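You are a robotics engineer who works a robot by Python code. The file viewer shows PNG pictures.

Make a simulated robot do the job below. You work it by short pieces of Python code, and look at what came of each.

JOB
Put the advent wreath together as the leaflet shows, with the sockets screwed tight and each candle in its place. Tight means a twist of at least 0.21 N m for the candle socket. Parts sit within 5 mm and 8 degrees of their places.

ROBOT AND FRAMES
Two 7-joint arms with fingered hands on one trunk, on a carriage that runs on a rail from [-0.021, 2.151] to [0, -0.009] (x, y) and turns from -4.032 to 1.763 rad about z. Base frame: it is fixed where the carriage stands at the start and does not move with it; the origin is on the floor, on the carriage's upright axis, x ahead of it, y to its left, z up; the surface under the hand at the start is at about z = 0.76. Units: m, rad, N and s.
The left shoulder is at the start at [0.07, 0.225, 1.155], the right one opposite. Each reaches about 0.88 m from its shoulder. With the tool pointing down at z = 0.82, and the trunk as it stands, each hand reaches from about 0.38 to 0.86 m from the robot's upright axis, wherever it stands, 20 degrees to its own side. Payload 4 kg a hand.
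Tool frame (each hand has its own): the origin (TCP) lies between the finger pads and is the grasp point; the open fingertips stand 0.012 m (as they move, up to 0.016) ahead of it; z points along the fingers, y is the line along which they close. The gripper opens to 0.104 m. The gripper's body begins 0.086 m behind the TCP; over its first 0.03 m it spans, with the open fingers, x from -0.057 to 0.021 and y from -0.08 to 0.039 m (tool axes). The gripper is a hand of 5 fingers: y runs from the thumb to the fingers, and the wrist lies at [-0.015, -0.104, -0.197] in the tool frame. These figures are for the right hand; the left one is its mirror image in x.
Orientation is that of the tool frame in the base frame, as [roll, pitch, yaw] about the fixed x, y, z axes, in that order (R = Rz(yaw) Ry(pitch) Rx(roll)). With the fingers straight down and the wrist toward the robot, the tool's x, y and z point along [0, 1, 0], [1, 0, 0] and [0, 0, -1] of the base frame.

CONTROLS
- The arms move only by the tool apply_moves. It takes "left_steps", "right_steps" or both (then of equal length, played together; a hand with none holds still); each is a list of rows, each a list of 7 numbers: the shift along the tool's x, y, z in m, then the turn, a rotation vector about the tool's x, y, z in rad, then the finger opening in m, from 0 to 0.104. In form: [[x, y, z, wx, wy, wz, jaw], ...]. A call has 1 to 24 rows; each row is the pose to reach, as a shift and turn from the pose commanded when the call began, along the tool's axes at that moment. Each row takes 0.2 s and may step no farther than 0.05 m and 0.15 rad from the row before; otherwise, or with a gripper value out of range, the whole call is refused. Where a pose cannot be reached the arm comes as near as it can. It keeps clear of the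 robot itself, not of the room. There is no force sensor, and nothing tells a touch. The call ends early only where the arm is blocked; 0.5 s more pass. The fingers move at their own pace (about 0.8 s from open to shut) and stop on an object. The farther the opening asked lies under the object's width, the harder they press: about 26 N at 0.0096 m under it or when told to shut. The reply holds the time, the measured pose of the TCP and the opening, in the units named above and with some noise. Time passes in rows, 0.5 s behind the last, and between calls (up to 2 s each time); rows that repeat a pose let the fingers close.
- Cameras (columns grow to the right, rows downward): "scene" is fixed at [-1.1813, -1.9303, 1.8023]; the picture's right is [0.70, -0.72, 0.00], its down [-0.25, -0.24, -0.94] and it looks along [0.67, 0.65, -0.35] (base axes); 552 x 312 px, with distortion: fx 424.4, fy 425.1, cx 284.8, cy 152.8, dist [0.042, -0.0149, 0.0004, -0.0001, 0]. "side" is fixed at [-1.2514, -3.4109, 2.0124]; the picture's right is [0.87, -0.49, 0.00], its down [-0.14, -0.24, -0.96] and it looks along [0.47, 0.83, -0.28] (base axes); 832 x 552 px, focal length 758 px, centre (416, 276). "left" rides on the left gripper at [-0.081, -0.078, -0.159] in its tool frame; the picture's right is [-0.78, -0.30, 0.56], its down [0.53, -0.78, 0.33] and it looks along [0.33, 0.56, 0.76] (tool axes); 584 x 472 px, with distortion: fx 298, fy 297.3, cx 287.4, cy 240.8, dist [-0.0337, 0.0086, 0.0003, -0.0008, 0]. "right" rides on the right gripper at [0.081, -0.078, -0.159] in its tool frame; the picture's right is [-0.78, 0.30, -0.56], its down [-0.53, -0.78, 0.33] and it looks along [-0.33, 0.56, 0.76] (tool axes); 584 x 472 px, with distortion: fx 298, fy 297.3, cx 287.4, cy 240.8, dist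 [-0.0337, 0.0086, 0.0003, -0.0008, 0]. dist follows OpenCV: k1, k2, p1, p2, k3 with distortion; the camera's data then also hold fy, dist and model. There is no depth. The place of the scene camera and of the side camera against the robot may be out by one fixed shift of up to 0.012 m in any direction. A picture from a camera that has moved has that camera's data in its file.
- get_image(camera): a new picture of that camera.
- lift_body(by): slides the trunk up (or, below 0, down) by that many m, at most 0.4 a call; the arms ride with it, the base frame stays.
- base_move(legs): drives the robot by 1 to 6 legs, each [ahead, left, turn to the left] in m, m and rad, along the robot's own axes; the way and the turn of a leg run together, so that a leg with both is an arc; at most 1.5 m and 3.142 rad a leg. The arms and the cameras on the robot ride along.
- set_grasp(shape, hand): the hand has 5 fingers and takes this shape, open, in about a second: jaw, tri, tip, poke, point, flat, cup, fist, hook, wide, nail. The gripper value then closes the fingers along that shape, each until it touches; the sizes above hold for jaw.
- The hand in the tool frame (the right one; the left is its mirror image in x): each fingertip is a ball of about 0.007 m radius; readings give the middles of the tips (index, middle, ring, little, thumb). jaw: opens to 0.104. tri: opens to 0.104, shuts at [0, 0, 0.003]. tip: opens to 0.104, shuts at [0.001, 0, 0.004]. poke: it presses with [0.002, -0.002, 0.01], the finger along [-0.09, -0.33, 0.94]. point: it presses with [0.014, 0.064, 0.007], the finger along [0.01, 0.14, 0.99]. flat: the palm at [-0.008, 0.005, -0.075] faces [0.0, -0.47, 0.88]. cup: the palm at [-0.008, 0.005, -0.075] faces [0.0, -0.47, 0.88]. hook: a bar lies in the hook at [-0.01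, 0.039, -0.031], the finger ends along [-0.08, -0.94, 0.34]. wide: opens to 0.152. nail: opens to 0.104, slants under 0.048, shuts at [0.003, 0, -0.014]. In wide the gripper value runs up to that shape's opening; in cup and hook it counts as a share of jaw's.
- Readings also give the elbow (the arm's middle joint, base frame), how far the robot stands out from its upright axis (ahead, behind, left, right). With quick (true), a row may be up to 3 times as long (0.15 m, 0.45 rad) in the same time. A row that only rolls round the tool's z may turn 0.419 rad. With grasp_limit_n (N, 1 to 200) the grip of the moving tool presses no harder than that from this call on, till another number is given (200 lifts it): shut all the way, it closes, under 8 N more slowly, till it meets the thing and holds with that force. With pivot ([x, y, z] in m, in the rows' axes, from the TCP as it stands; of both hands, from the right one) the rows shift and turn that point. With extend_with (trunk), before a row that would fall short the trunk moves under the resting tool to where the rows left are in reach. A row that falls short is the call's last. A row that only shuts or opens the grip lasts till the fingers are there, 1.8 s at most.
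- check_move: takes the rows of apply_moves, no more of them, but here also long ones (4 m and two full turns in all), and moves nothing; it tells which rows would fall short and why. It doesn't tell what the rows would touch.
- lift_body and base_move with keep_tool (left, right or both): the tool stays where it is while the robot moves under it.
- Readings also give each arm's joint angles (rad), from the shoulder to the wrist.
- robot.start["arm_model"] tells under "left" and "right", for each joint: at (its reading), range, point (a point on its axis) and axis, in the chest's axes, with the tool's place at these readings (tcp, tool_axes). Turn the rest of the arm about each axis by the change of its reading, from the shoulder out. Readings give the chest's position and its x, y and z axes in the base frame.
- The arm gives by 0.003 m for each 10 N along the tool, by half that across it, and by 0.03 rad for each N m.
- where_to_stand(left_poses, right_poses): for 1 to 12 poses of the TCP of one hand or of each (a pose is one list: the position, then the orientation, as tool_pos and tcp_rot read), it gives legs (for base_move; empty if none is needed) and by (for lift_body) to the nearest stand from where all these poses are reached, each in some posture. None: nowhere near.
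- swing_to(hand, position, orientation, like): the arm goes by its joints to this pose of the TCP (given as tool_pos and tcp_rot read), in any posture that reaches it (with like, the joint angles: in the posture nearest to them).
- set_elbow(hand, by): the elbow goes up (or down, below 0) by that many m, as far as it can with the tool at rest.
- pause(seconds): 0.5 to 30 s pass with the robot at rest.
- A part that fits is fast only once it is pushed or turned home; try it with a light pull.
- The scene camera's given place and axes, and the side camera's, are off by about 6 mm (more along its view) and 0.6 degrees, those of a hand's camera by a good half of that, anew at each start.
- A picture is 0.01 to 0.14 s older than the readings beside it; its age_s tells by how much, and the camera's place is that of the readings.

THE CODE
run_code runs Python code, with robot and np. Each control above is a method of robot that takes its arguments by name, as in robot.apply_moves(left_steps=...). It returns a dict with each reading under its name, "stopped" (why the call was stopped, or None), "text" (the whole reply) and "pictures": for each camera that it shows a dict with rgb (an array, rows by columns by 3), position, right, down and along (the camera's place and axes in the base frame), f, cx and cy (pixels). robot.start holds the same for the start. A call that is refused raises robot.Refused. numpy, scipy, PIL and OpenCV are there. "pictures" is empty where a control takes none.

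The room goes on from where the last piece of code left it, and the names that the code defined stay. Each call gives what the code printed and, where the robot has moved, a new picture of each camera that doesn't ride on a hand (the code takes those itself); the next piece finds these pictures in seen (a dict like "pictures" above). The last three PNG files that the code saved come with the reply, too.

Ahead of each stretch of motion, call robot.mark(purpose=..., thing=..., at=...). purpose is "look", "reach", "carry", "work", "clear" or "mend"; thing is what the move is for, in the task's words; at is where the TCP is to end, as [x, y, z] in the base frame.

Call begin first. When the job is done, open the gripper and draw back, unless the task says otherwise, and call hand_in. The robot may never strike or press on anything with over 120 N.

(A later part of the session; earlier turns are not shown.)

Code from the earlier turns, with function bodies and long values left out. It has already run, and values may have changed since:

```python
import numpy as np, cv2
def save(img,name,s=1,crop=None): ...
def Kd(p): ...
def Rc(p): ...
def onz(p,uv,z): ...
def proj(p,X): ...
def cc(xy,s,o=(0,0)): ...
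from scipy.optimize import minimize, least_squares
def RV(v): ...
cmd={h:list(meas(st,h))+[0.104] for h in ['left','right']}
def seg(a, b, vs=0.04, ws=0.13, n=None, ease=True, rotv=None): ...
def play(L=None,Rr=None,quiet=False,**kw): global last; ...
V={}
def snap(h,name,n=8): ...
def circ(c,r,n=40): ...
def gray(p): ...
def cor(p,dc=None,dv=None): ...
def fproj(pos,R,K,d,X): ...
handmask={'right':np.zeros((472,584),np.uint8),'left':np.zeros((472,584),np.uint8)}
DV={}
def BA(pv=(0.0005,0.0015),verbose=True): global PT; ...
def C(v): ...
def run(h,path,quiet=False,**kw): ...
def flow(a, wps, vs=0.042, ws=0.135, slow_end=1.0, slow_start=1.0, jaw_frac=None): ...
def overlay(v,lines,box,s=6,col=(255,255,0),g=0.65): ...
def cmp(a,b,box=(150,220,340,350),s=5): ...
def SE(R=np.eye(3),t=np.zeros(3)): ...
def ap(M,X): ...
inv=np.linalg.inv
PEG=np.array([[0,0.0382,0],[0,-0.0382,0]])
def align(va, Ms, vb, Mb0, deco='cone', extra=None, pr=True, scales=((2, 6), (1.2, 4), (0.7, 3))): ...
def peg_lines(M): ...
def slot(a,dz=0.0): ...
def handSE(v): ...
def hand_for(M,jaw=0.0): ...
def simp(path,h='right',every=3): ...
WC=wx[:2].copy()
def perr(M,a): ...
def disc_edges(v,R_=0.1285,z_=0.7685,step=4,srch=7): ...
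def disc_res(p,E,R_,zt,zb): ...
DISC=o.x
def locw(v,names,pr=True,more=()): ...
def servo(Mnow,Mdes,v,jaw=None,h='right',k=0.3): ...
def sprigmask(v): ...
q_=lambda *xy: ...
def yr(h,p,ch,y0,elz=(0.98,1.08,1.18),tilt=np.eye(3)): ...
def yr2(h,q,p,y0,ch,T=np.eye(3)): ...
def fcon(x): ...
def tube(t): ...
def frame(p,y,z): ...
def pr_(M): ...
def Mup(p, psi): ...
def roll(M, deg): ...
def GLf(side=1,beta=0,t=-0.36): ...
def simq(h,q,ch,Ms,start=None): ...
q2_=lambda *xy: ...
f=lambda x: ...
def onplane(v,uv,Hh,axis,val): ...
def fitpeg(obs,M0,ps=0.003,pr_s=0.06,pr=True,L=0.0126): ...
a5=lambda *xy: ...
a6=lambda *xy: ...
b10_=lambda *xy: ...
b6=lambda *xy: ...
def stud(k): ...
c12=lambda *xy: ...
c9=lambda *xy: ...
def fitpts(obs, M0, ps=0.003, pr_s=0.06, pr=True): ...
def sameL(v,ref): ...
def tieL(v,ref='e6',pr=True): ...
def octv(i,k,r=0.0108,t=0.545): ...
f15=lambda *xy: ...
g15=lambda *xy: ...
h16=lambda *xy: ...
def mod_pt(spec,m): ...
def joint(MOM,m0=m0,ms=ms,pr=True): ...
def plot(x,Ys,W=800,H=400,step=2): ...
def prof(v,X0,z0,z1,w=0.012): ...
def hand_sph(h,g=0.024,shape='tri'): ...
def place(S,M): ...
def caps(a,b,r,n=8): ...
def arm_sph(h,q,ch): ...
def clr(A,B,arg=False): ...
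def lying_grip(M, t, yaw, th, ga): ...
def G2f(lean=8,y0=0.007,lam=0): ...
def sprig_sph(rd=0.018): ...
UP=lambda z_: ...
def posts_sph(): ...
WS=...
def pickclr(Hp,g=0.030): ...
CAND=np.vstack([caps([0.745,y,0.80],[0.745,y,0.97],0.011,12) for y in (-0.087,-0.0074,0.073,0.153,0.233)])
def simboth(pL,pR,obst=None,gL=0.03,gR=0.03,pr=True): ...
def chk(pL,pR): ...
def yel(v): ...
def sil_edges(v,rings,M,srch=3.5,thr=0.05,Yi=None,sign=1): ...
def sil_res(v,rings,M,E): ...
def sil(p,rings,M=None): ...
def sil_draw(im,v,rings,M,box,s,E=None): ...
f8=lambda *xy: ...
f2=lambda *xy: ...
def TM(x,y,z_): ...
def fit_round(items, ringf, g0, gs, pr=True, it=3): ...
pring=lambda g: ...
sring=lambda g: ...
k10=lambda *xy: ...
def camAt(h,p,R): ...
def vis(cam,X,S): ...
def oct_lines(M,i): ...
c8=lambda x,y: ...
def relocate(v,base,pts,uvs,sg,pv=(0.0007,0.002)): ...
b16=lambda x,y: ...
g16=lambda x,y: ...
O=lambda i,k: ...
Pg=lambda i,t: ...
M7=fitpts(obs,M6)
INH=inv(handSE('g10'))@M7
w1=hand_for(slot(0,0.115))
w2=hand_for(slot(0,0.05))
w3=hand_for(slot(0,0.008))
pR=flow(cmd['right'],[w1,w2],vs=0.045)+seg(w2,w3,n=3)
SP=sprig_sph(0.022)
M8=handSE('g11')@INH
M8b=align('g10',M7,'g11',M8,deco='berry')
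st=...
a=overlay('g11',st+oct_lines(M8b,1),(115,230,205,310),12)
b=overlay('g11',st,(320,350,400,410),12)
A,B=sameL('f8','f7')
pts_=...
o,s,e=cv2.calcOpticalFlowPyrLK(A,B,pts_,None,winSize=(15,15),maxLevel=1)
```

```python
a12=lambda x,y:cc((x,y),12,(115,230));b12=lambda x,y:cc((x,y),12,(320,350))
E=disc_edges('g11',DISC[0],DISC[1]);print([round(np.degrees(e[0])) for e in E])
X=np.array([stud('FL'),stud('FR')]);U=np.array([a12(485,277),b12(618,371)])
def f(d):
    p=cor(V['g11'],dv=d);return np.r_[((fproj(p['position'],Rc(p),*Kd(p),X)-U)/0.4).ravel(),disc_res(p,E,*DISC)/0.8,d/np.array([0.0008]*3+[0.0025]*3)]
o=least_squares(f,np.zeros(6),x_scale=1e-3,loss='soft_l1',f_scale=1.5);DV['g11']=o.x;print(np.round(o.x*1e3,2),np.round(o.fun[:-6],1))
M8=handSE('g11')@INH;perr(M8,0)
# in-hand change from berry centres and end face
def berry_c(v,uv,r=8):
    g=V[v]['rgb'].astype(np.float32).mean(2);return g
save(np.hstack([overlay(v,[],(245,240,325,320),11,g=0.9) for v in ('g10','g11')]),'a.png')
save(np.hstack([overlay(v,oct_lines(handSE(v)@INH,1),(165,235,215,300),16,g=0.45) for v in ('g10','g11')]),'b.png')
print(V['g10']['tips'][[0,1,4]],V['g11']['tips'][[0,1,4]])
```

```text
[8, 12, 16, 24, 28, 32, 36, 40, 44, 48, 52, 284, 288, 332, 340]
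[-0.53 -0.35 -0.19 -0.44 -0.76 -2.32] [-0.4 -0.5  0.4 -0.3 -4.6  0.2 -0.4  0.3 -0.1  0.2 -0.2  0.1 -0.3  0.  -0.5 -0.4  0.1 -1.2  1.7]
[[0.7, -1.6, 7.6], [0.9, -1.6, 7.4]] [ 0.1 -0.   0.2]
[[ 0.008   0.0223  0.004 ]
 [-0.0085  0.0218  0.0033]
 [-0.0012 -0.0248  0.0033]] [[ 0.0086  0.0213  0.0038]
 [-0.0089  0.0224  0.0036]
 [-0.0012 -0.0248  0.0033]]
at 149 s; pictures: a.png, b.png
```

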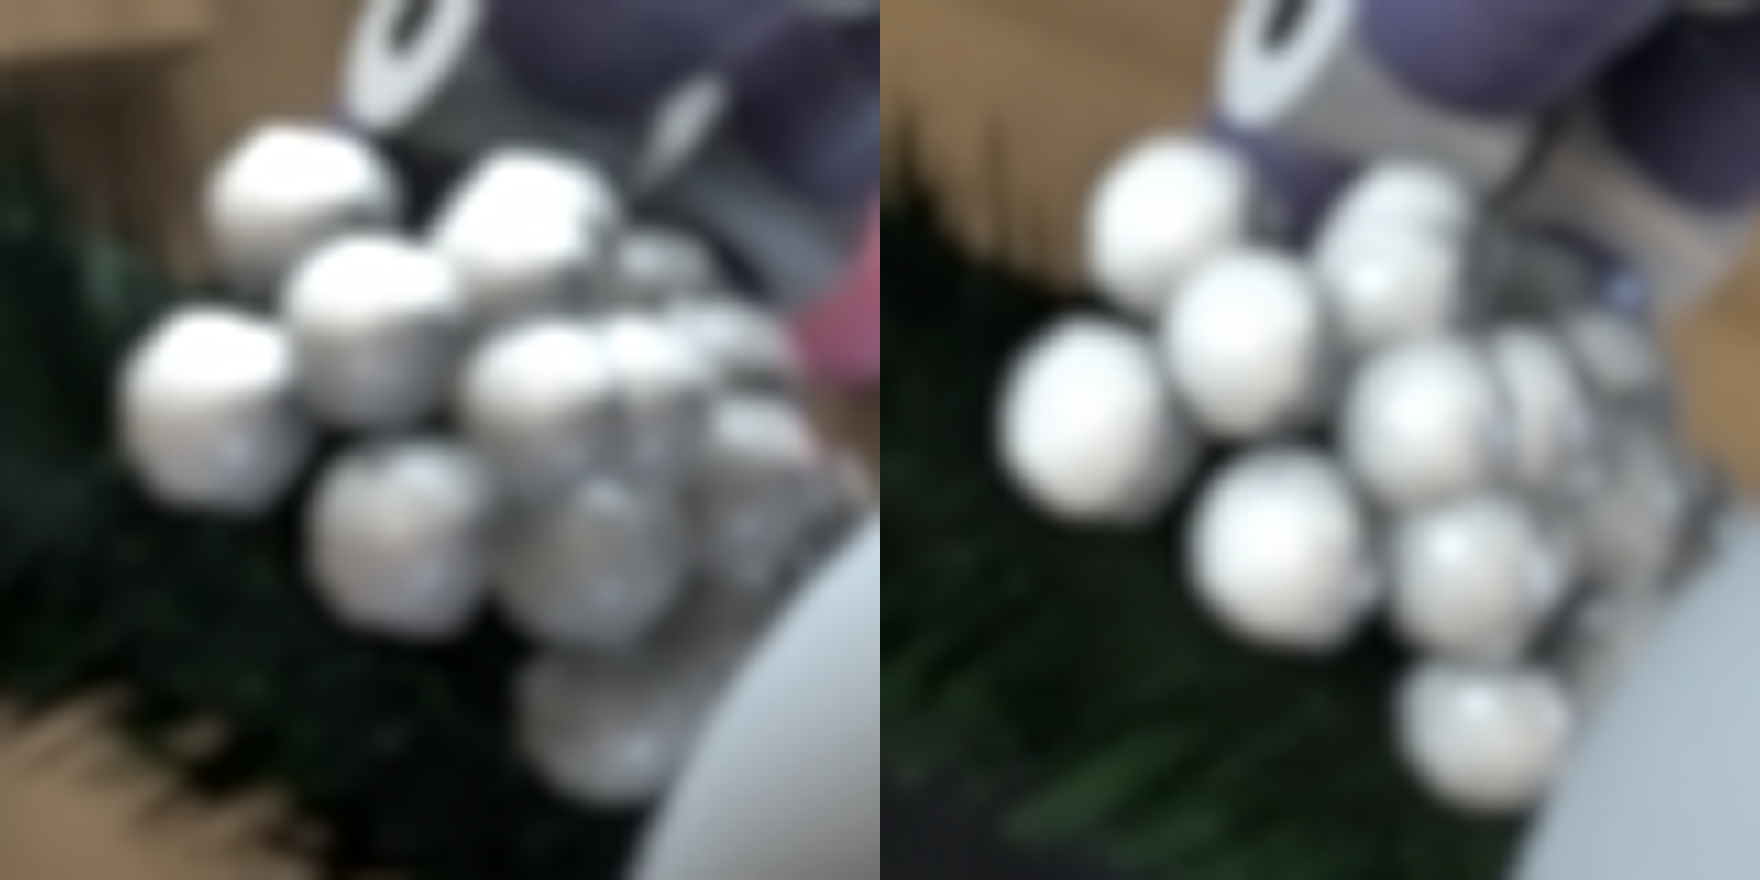

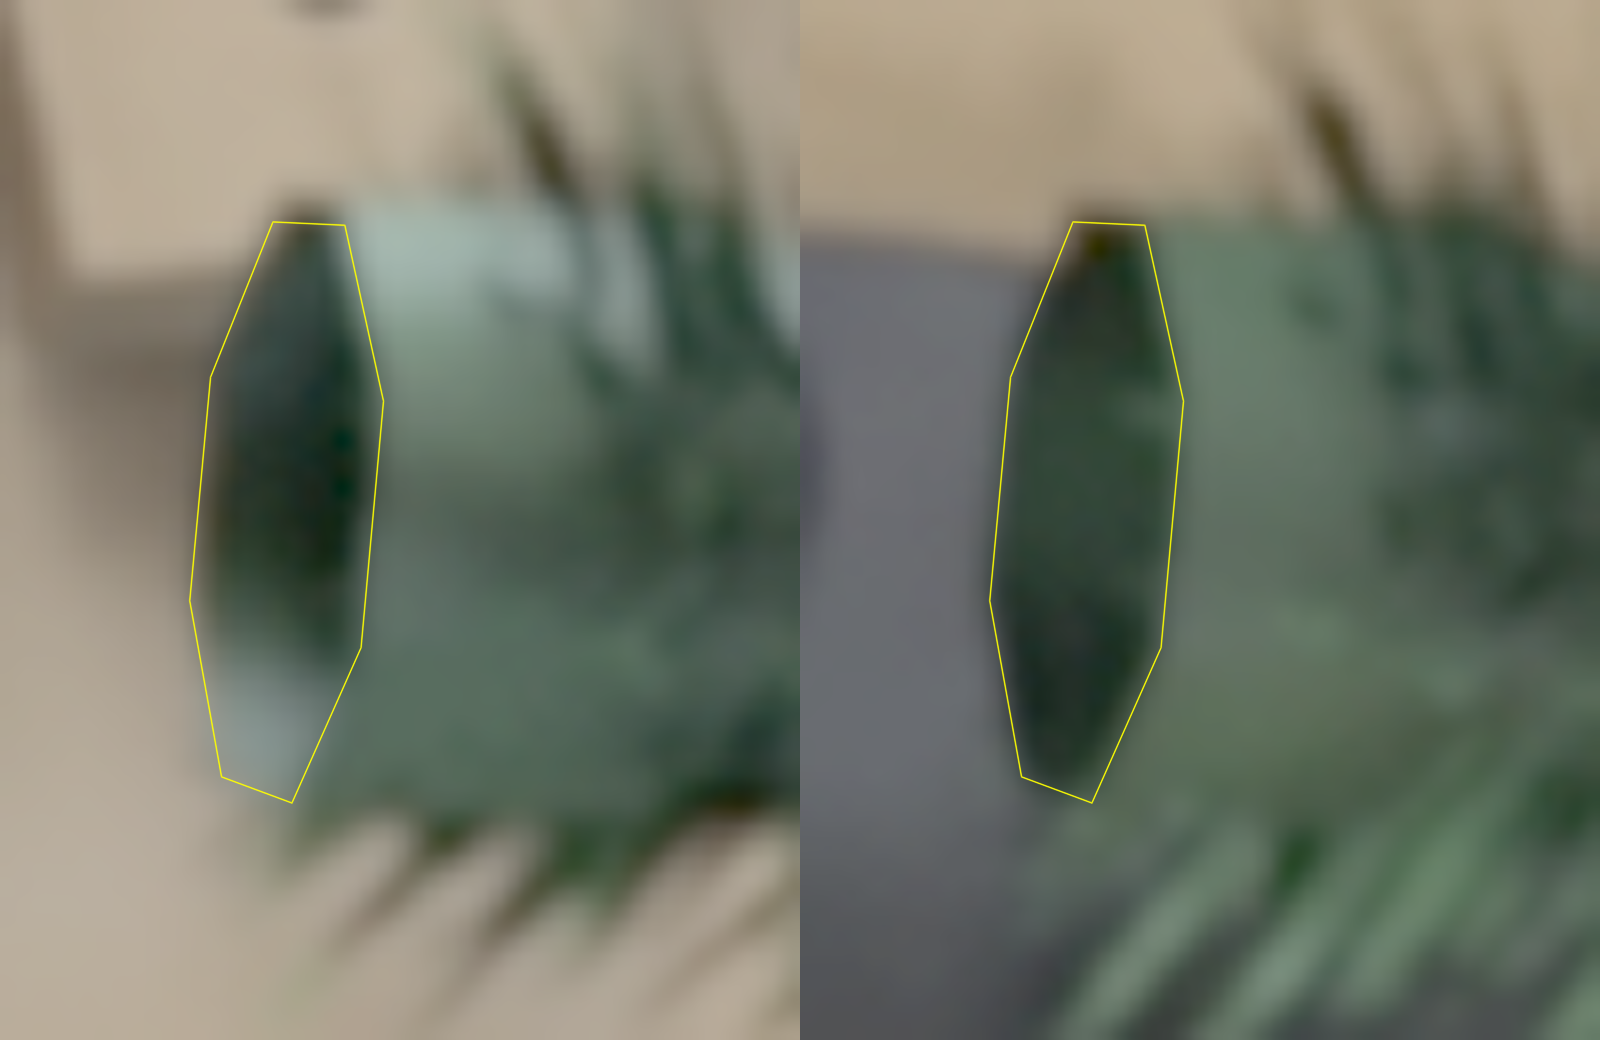

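```python
cen=np.array([0,0,0.03])
M8c=M8@SE(np.eye(3),cen+[0.0,0,-0.0003])@SE(RV(np.radians([0.4,0.7,0])))@SE(np.eye(3),-cen)
e=(ap(M8c,PEG)-ap(slot(0),PEG)).mean(0)@slot(0)[:3,:3];print(e*1e3)
M8c[:3,3]+=slot(0)[:3,:3]@(np.array([-0.0001,-0.0019,e[2]])-e);perr(M8c,0)
INH=inv(handSE('g11'))@M8c
t=servo(M8c,slot(0,0.003),'g11',k=0.75);print(t[0],cmd['right'][0])
robot.mark(purpose='carry',thing='berry sprig to the back slot',at=t[0].round(3).tolist())
r=play(Rr=seg(cmd['right'],t,n=2))
snap('left','f9',16);snap('right','g12',12);DV['f9']=DV['f7'].copy()
def follow(v,ref,pts3,win=21):
    # localise v by tracking fixed points from the localised view ref (same camera, nearly same pose)
    A=gray(V[ref]).astype(np.uint8);B=gray(V[v]).astype(np.uint8);DV[v]=DV[ref].copy();P=[];U=[]
    for X in pts3:
        ua=proj(C(ref),X)[0];g_=proj(C(v),X)[0]
        if not(10<g_[0]<574 and 10<g_[1]<462 and 10<ua[0]<574 and 10<ua[1]<462): continue
        o,s,e=cv2.calcOpticalFlowPyrLK(A,B,np.float32([[ua]]),np.float32([[g_]]),winSize=(win,win),maxLevel=0,flags=cv2.OPTFLOW_USE_INITIAL_FLOW)
        if s[0,0] and np.linalg.norm(o[0,0]-g_)<5 and e[0,0]<10: P.append(X);U.append(o[0,0])
    d,res=relocate(v,DV[ref],P,U,[0.25]*len(P),pv=(0.001,0.003));print(v,'n',len(P),'d',np.round(d*1e3,2),'med res',np.round(np.median(np.abs(res)),2))
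cam=C('g11');fix=[stud('FL')-[0,0,0.007],stud('FR')-[0,0,0.007],PT['BL']]+[PT[k] for k in PT if k.startswith('lf_') and not handmask['right'][int(np.clip(proj(cam,PT[k])[0][1],0,471)),int(np.clip(proj(cam,PT[k])[0][0],0,583))] and proj(cam,PT[k])[0][1]<170]+[onz(cam,u,0.8) for u in ((80,290),(30,330),(345,430))]
follow('g12','g11',fix)
M9=handSE('g12')@INH;perr(M9,0)
save(np.hstack([overlay(v,[],(320,125,360,160),22,g=0.5) for v in ('f8','f9')]),'c.png')
```

```text
[ 0.4349 -1.3593  7.2013]
[[-0.2, -1.9, 7.5], [0.0, -1.9, 6.9]] [0.5 0.7 0.2]
[ 0.6066 -0.4586  0.8174] [ 0.607  -0.4568  0.8219]
right pos [ 0.6069 -0.459   0.8173] err mm [ 0.3 -0.4 -0.1] rot err [-0.002 -0.     0.004] gap 0.0308 q [0.585, 1.541, -1.283, 1.583, 0.546, -0.457, 1.433]
g12 n 46 d [-0.65 -0.36 -0.43  0.06  0.64 -1.46] med res 0.09
[[-0.7, 0.1, 3.3], [-0.5, 0.1, 3.2]] [0.1 0.  0.2]
at 150 s; pictures: scene, side, c.png
```

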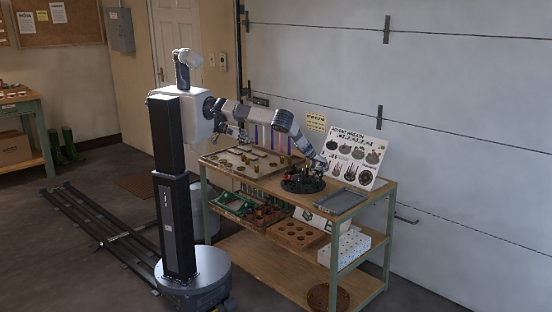

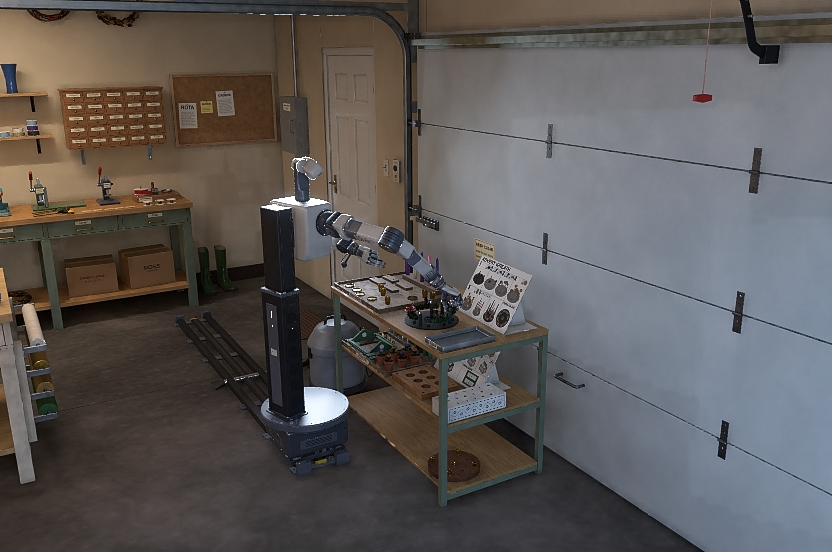

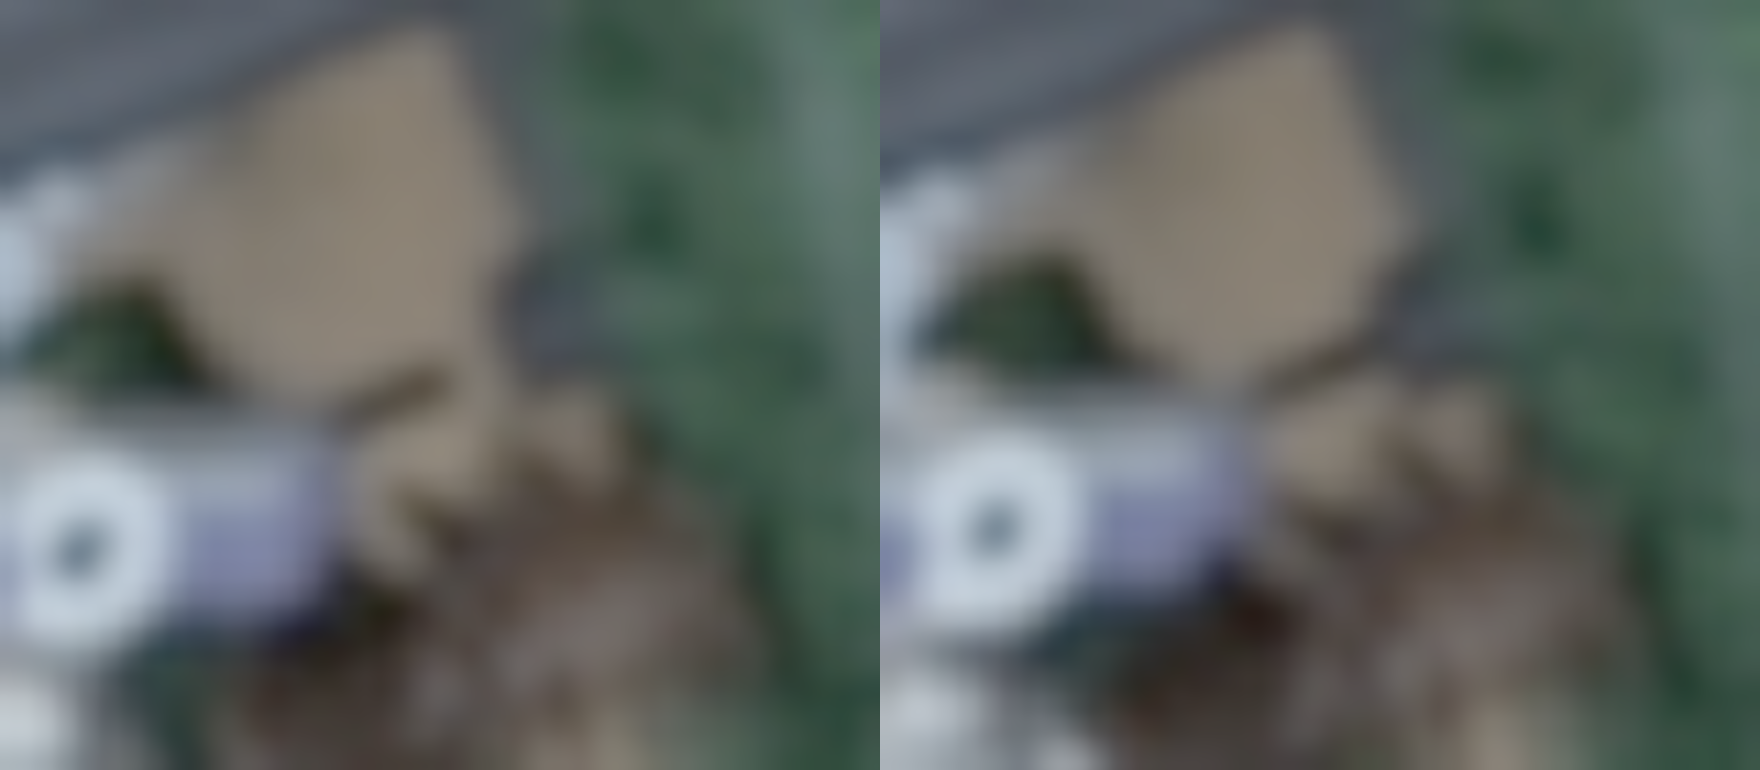

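```python
M9c=M9.copy();M9c[:3,3]+=slot(0)[:3,:3]@[-0.0002,-0.0001,0];INH=inv(handSE('g12'))@M9c
t=servo(M9c,slot(0,-0.005),'g12',k=0.9);print(t[0],cmd['right'][0])
t1=[t[0]+[0,0,0.0068],t[1],t[2]]
robot.mark(purpose='work',thing='berry sprig pegs into the back holes',at=t[0].round(3).tolist())
r=play(Rr=[t1]+seg(t1,t,n=2,ease=False))
snap('left','f10',12);snap('right','g13',12)
follow('g13','g12',fix)
M10=handSE('g13')@INH;perr(M10,0)
save(np.hstack([overlay(v,[],(320,125,360,160),22,g=0.5) for v in ('f9','f10')]),'c.png');save(cmp('g12','g13',(165,225,335,330),4),'b.png')
```

```text
[ 0.6058 -0.4583  0.8091] [ 0.6066 -0.4586  0.8174]
right pos [ 0.6064 -0.4576  0.8103] err mm [0.6 0.7 1.2] rot err [-0.004 -0.     0.001] gap 0.0308 q [0.576, 1.525, -1.286, 1.573, 0.517, -0.461, 1.468]
g13 n 43 d [ 0.28 -0.35  0.51  0.23 -0.01  2.73] med res 0.08
[[-0.4, -0.4, -4.3], [-0.7, -0.4, -4.5]] [ 0.1  0.1 -0.3]
at 151 s; pictures: scene, side, c.png, b.png
```

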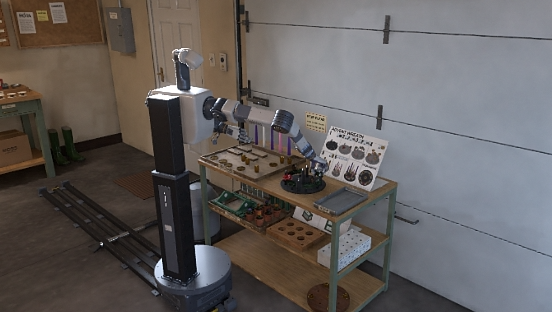

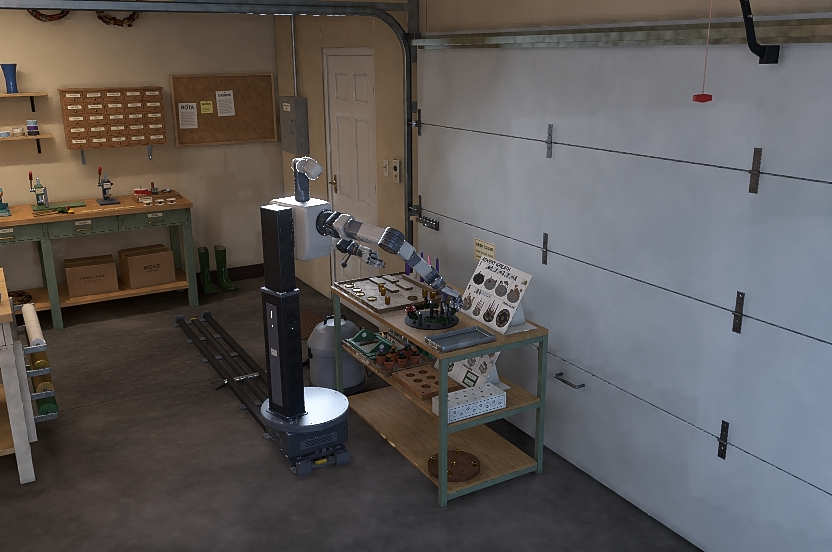

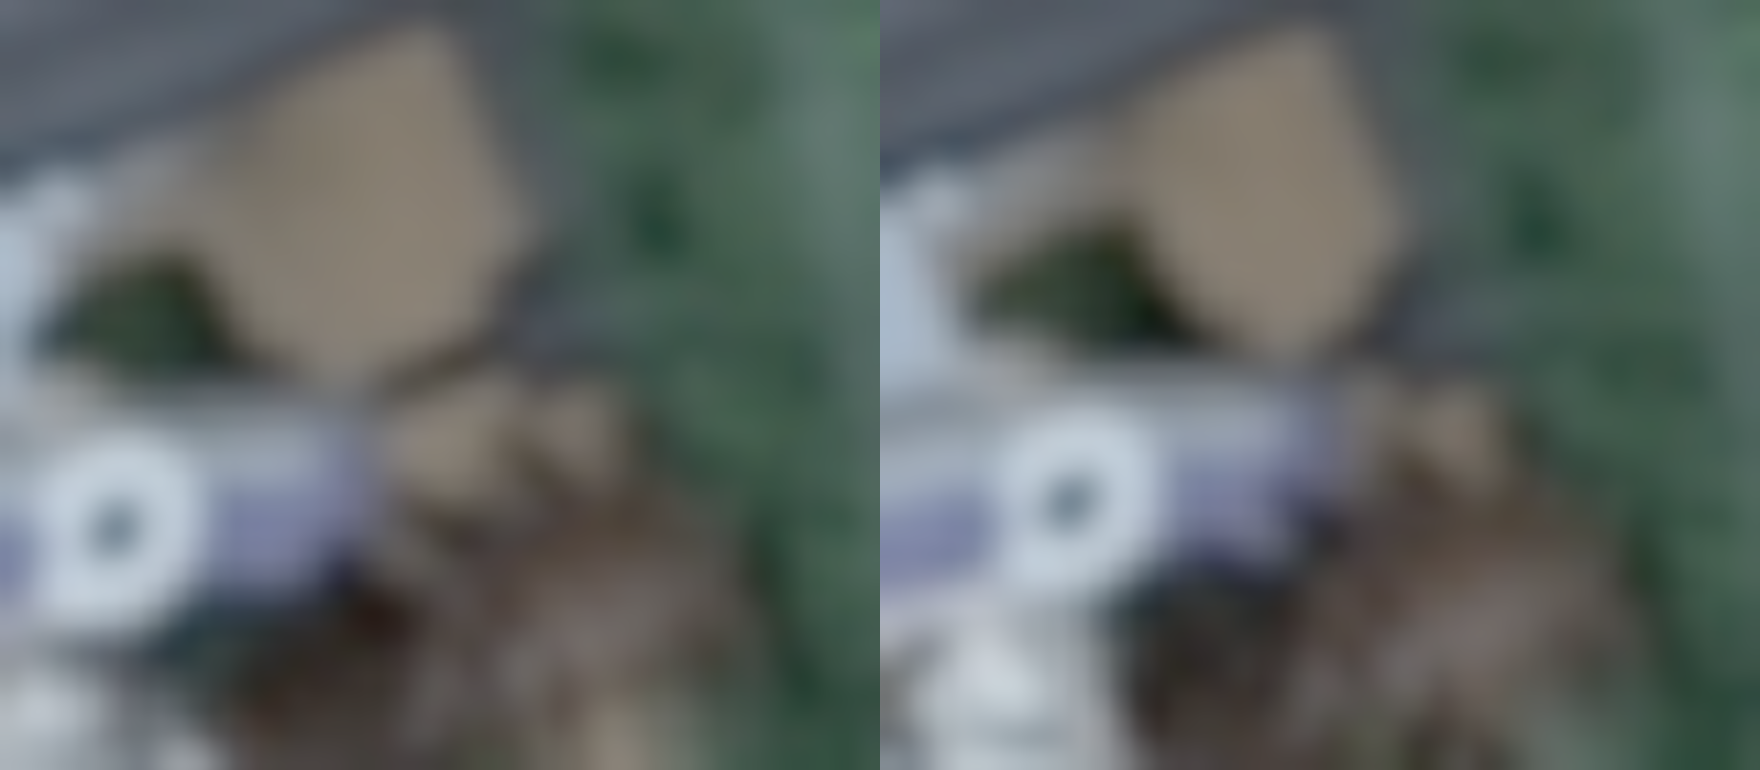

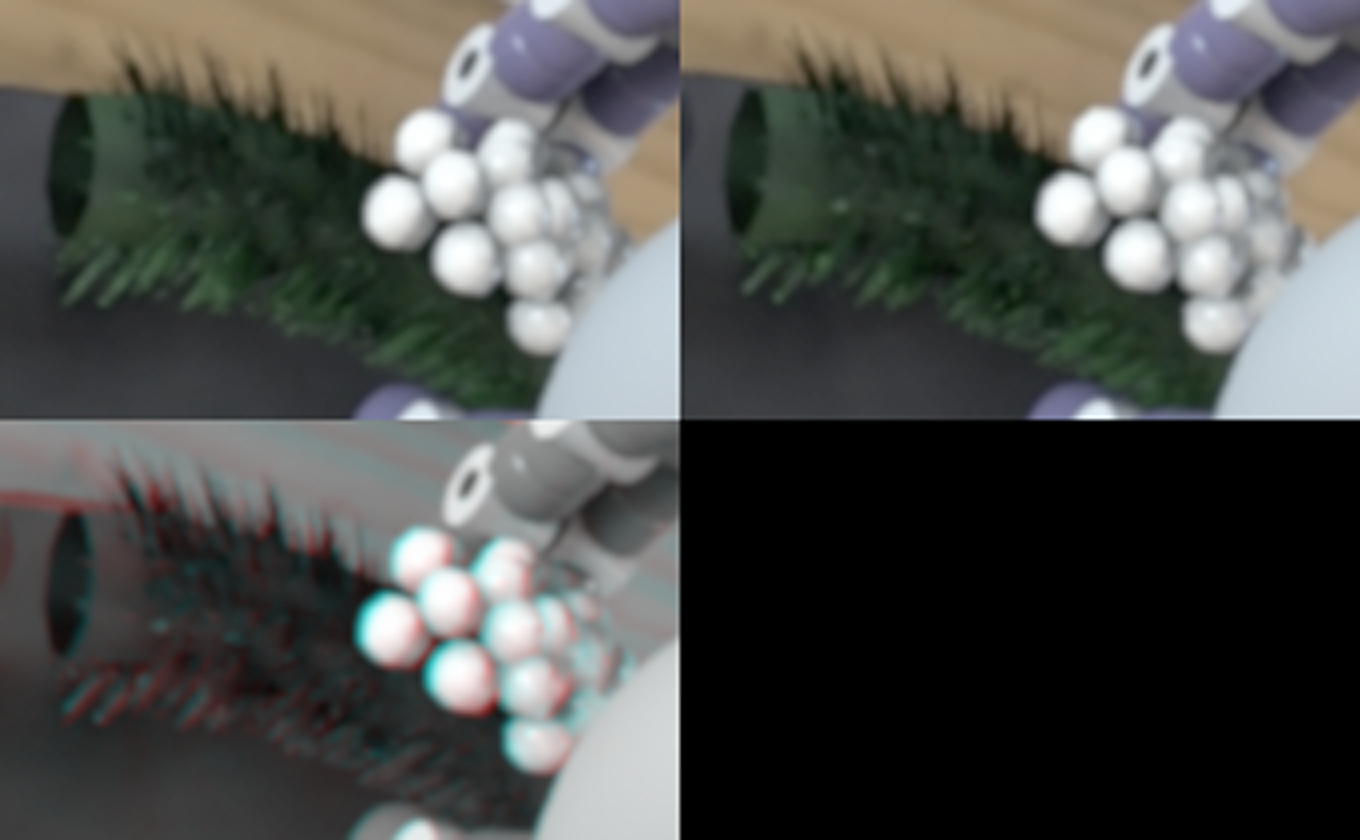

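```python
M10b=align('g12',M9c,'g13',M10,deco='berry');perr(M10b,0)
```

```text
align g12 g13 n 4831 ncc 0.70 d mm [-0.77 -0.11 -1.69] deg [ 1.79  0.92 -1.34] peg sd mm [0.47 0.39 0.48 0.46 0.49 0.63]
[[-0.8, 0.5, -4.8], [-2.9, 0.6, -7.3]] [ 1.9  1.  -1.6]
at 151 s; pictures: none, as the robot has not moved
```

```python
c=cmd['right'];t=[c[0]+[0,0,-0.014],c[1],0.0]
robot.mark(purpose='work',thing='press the berry sprig home',at=t[0].round(3).tolist())
r=play(Rr=seg(c,t,n=4,ease=False))
snap('left','f11',12);snap('right','g14',12)
follow('g14','g13',fix)
M11=handSE('g14')@INH;perr(M11,0)
M11b=align('g12',M9c,'g14',M11,deco='berry');perr(M11b,0)
save(np.hstack([overlay(v,[],(320,125,360,160),22,g=0.5) for v in ('f10','f11')]),'c.png');save(cmp('g13','g14',(165,225,335,330),4),'b.png')
save(overlay('g14',oct_lines(slot(0,-0.0127),1),(115,200,355,380),5),'a.png')
```

```text
right pos [ 0.6059 -0.4583  0.8006] err mm [0.1 0.  5.5] rot err [-0.004 -0.001  0.001] gap 0.0312 q [0.564, 1.504, -1.288, 1.545, 0.489, -0.447, 1.491]
g14 n 39 d [-0.71  1.08  0.11  2.16  0.11 -1.02] med res 0.14
[[-0.8, 0.3, -13.4], [-1.2, 0.3, -13.5]] [ 0.1  0.3 -0.3]
align g12 g14 n 4839 ncc 0.64 d mm [-1.11 -0.38 -1.07] deg [ 2.86 -0.38 -1.59] peg sd mm [0.51 0.44 0.56 0.58 0.57 0.68]
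[[-0.6, 1.6, -12.5], [-3.1, 1.7, -16.4]] [ 2.9 -0.1 -1.9]
at 152 s; pictures: scene, side, c.png, b.png, a.png
```

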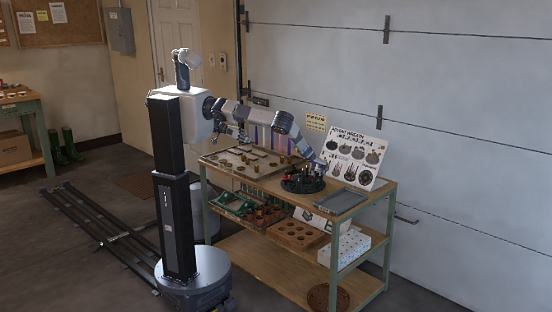

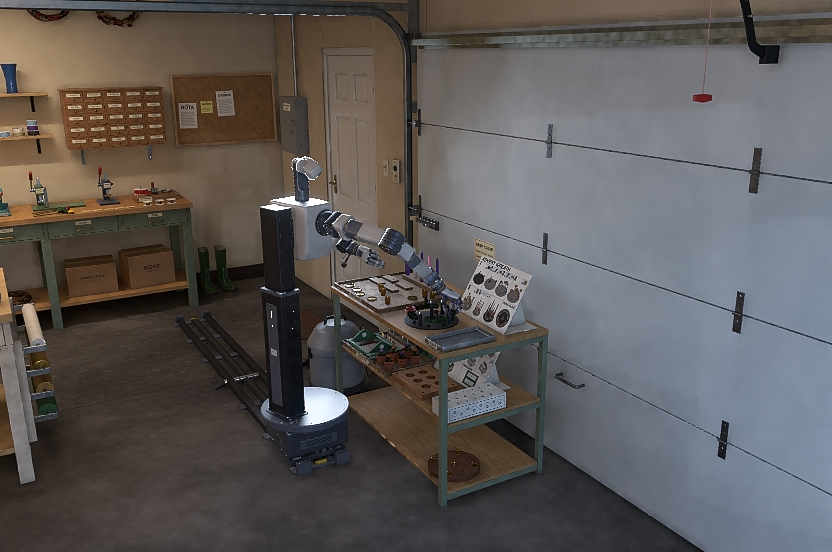

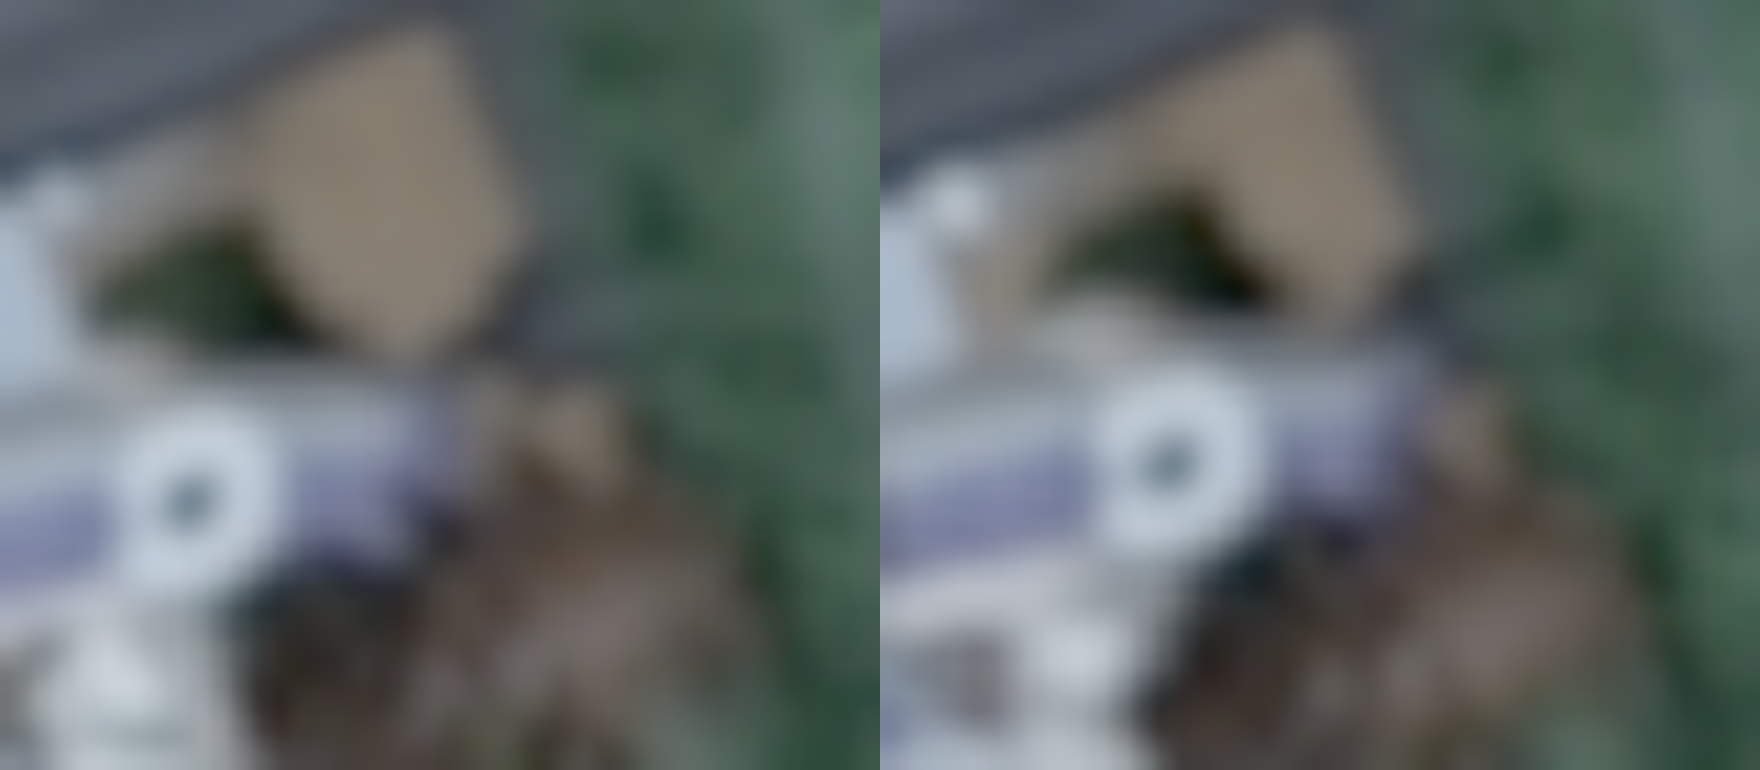

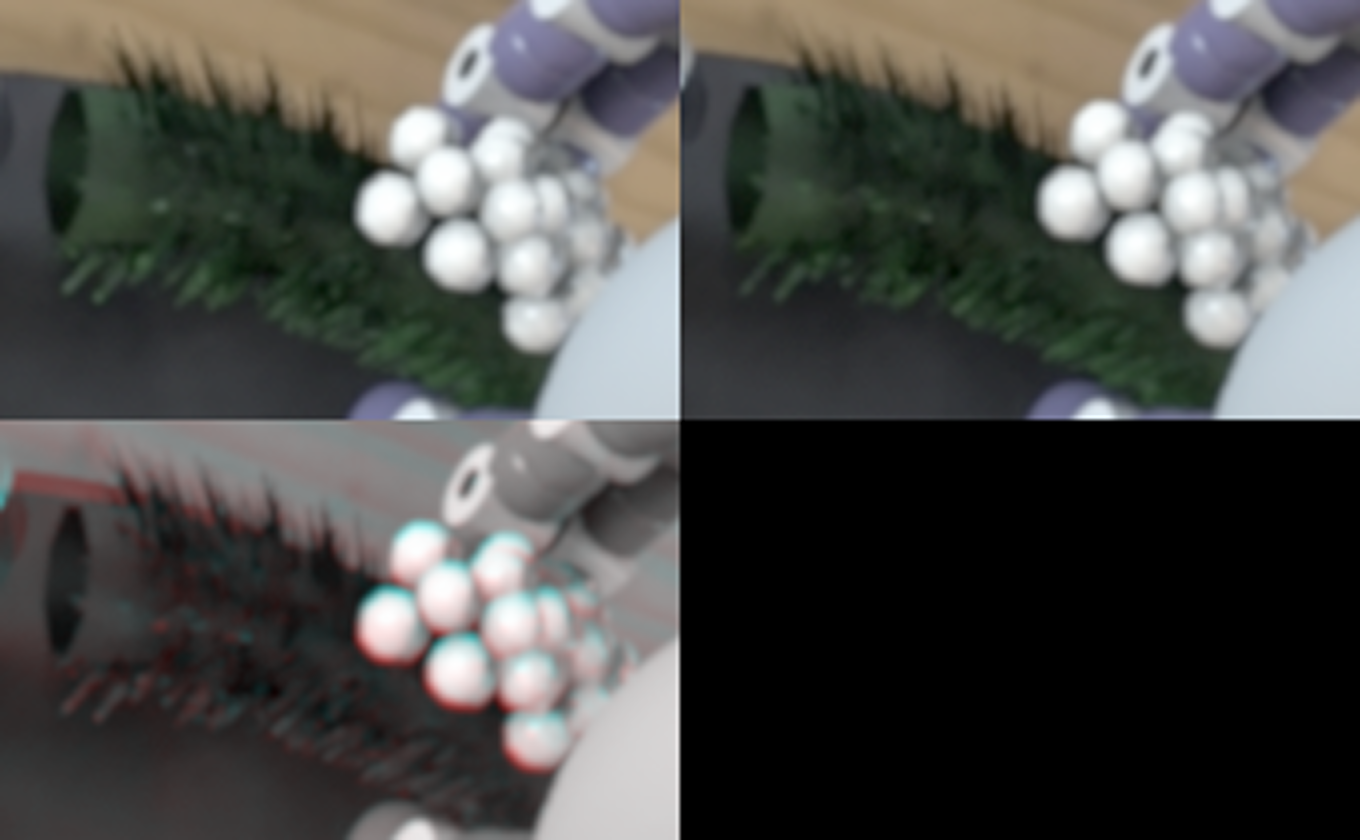

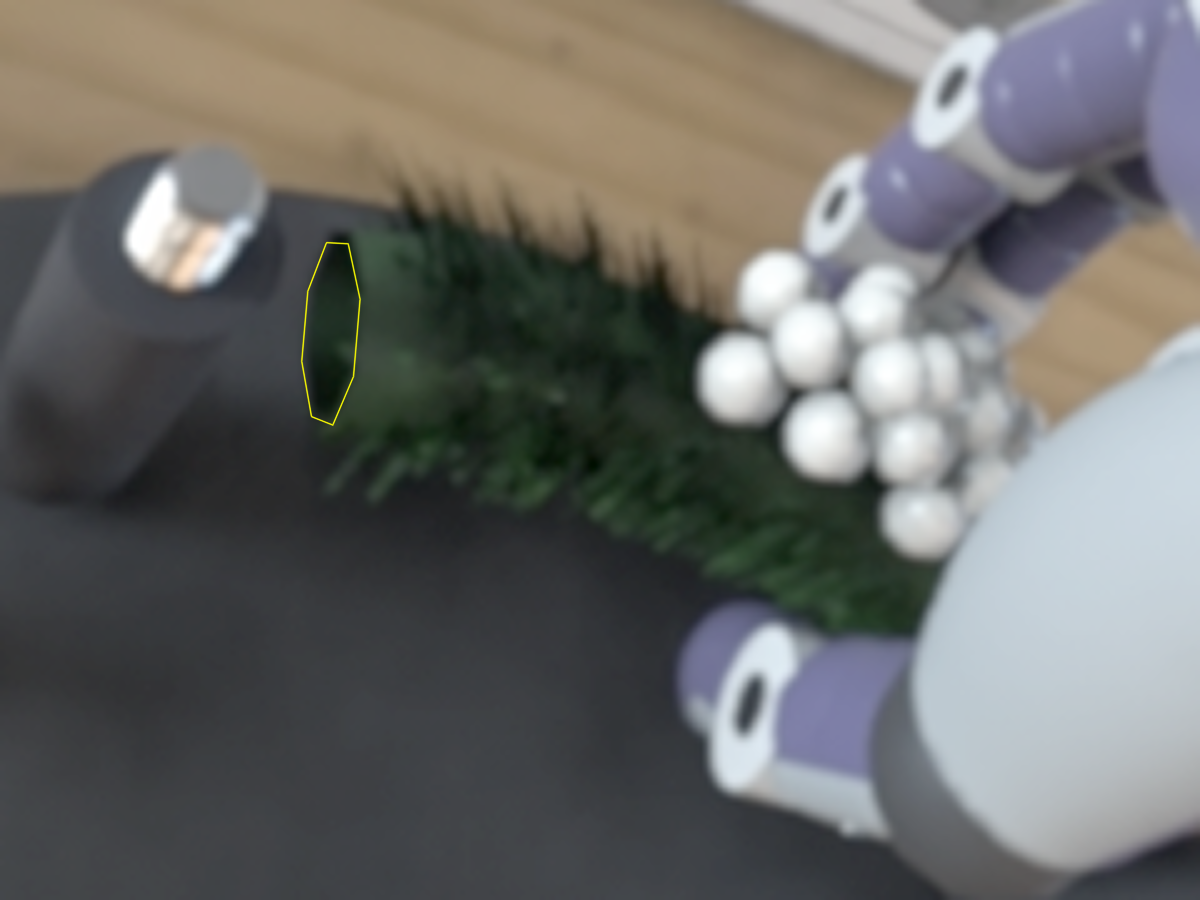

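```python
c=cmd['right'];a0=[c[0]+[0,0,0.005],c[1],0.0];a1=[a0[0],c[1],0.062];b0=[a0[0]-c[1][:,2]*0.095,c[1],0.068]
pR=[a0,a1]+seg(a1,b0,n=4)
robot.mark(purpose='clear',thing='berry sprig',at=b0[0].round(3).tolist())
r=run('right',pR)
snap('left','f12',12);snap('right','g15',12);DV['f12']=DV['f7'].copy()
locw('g15',[])
Ms=slot(0,-0.0127)
st=[circ(stud(k),0.0034) for k in ('C','NL','FL','FR','NR')]+[circ(stud(k)-[0,0,0.0155],0.0088) for k in ('C','NL','FL','FR','NR')]
save(overlay('g15',st+oct_lines(Ms,1)+oct_lines(Ms,0)+[circ([*WC,0.766],0.1327,80)],(0,200,380,472),4),'a.png')
save(overlay('f12',oct_lines(Ms,1)+oct_lines(Ms,0),(295,100,385,185),12),'b.png')
```

```text
right pos [ 0.5991 -0.4586  0.8966] err mm [-1.5 -0.4  1.6] rot err [-0.004 -0.     0.001] gap 0.0681 q [0.616, 1.702, -1.187, 1.744, 0.773, -0.545, 1.251]
g15 dv [-0.58  0.41  0.92  0.35 -1.13  0.84] res [] edge 19 0.25
at 155 s; pictures: scene, side, a.png, b.png
```

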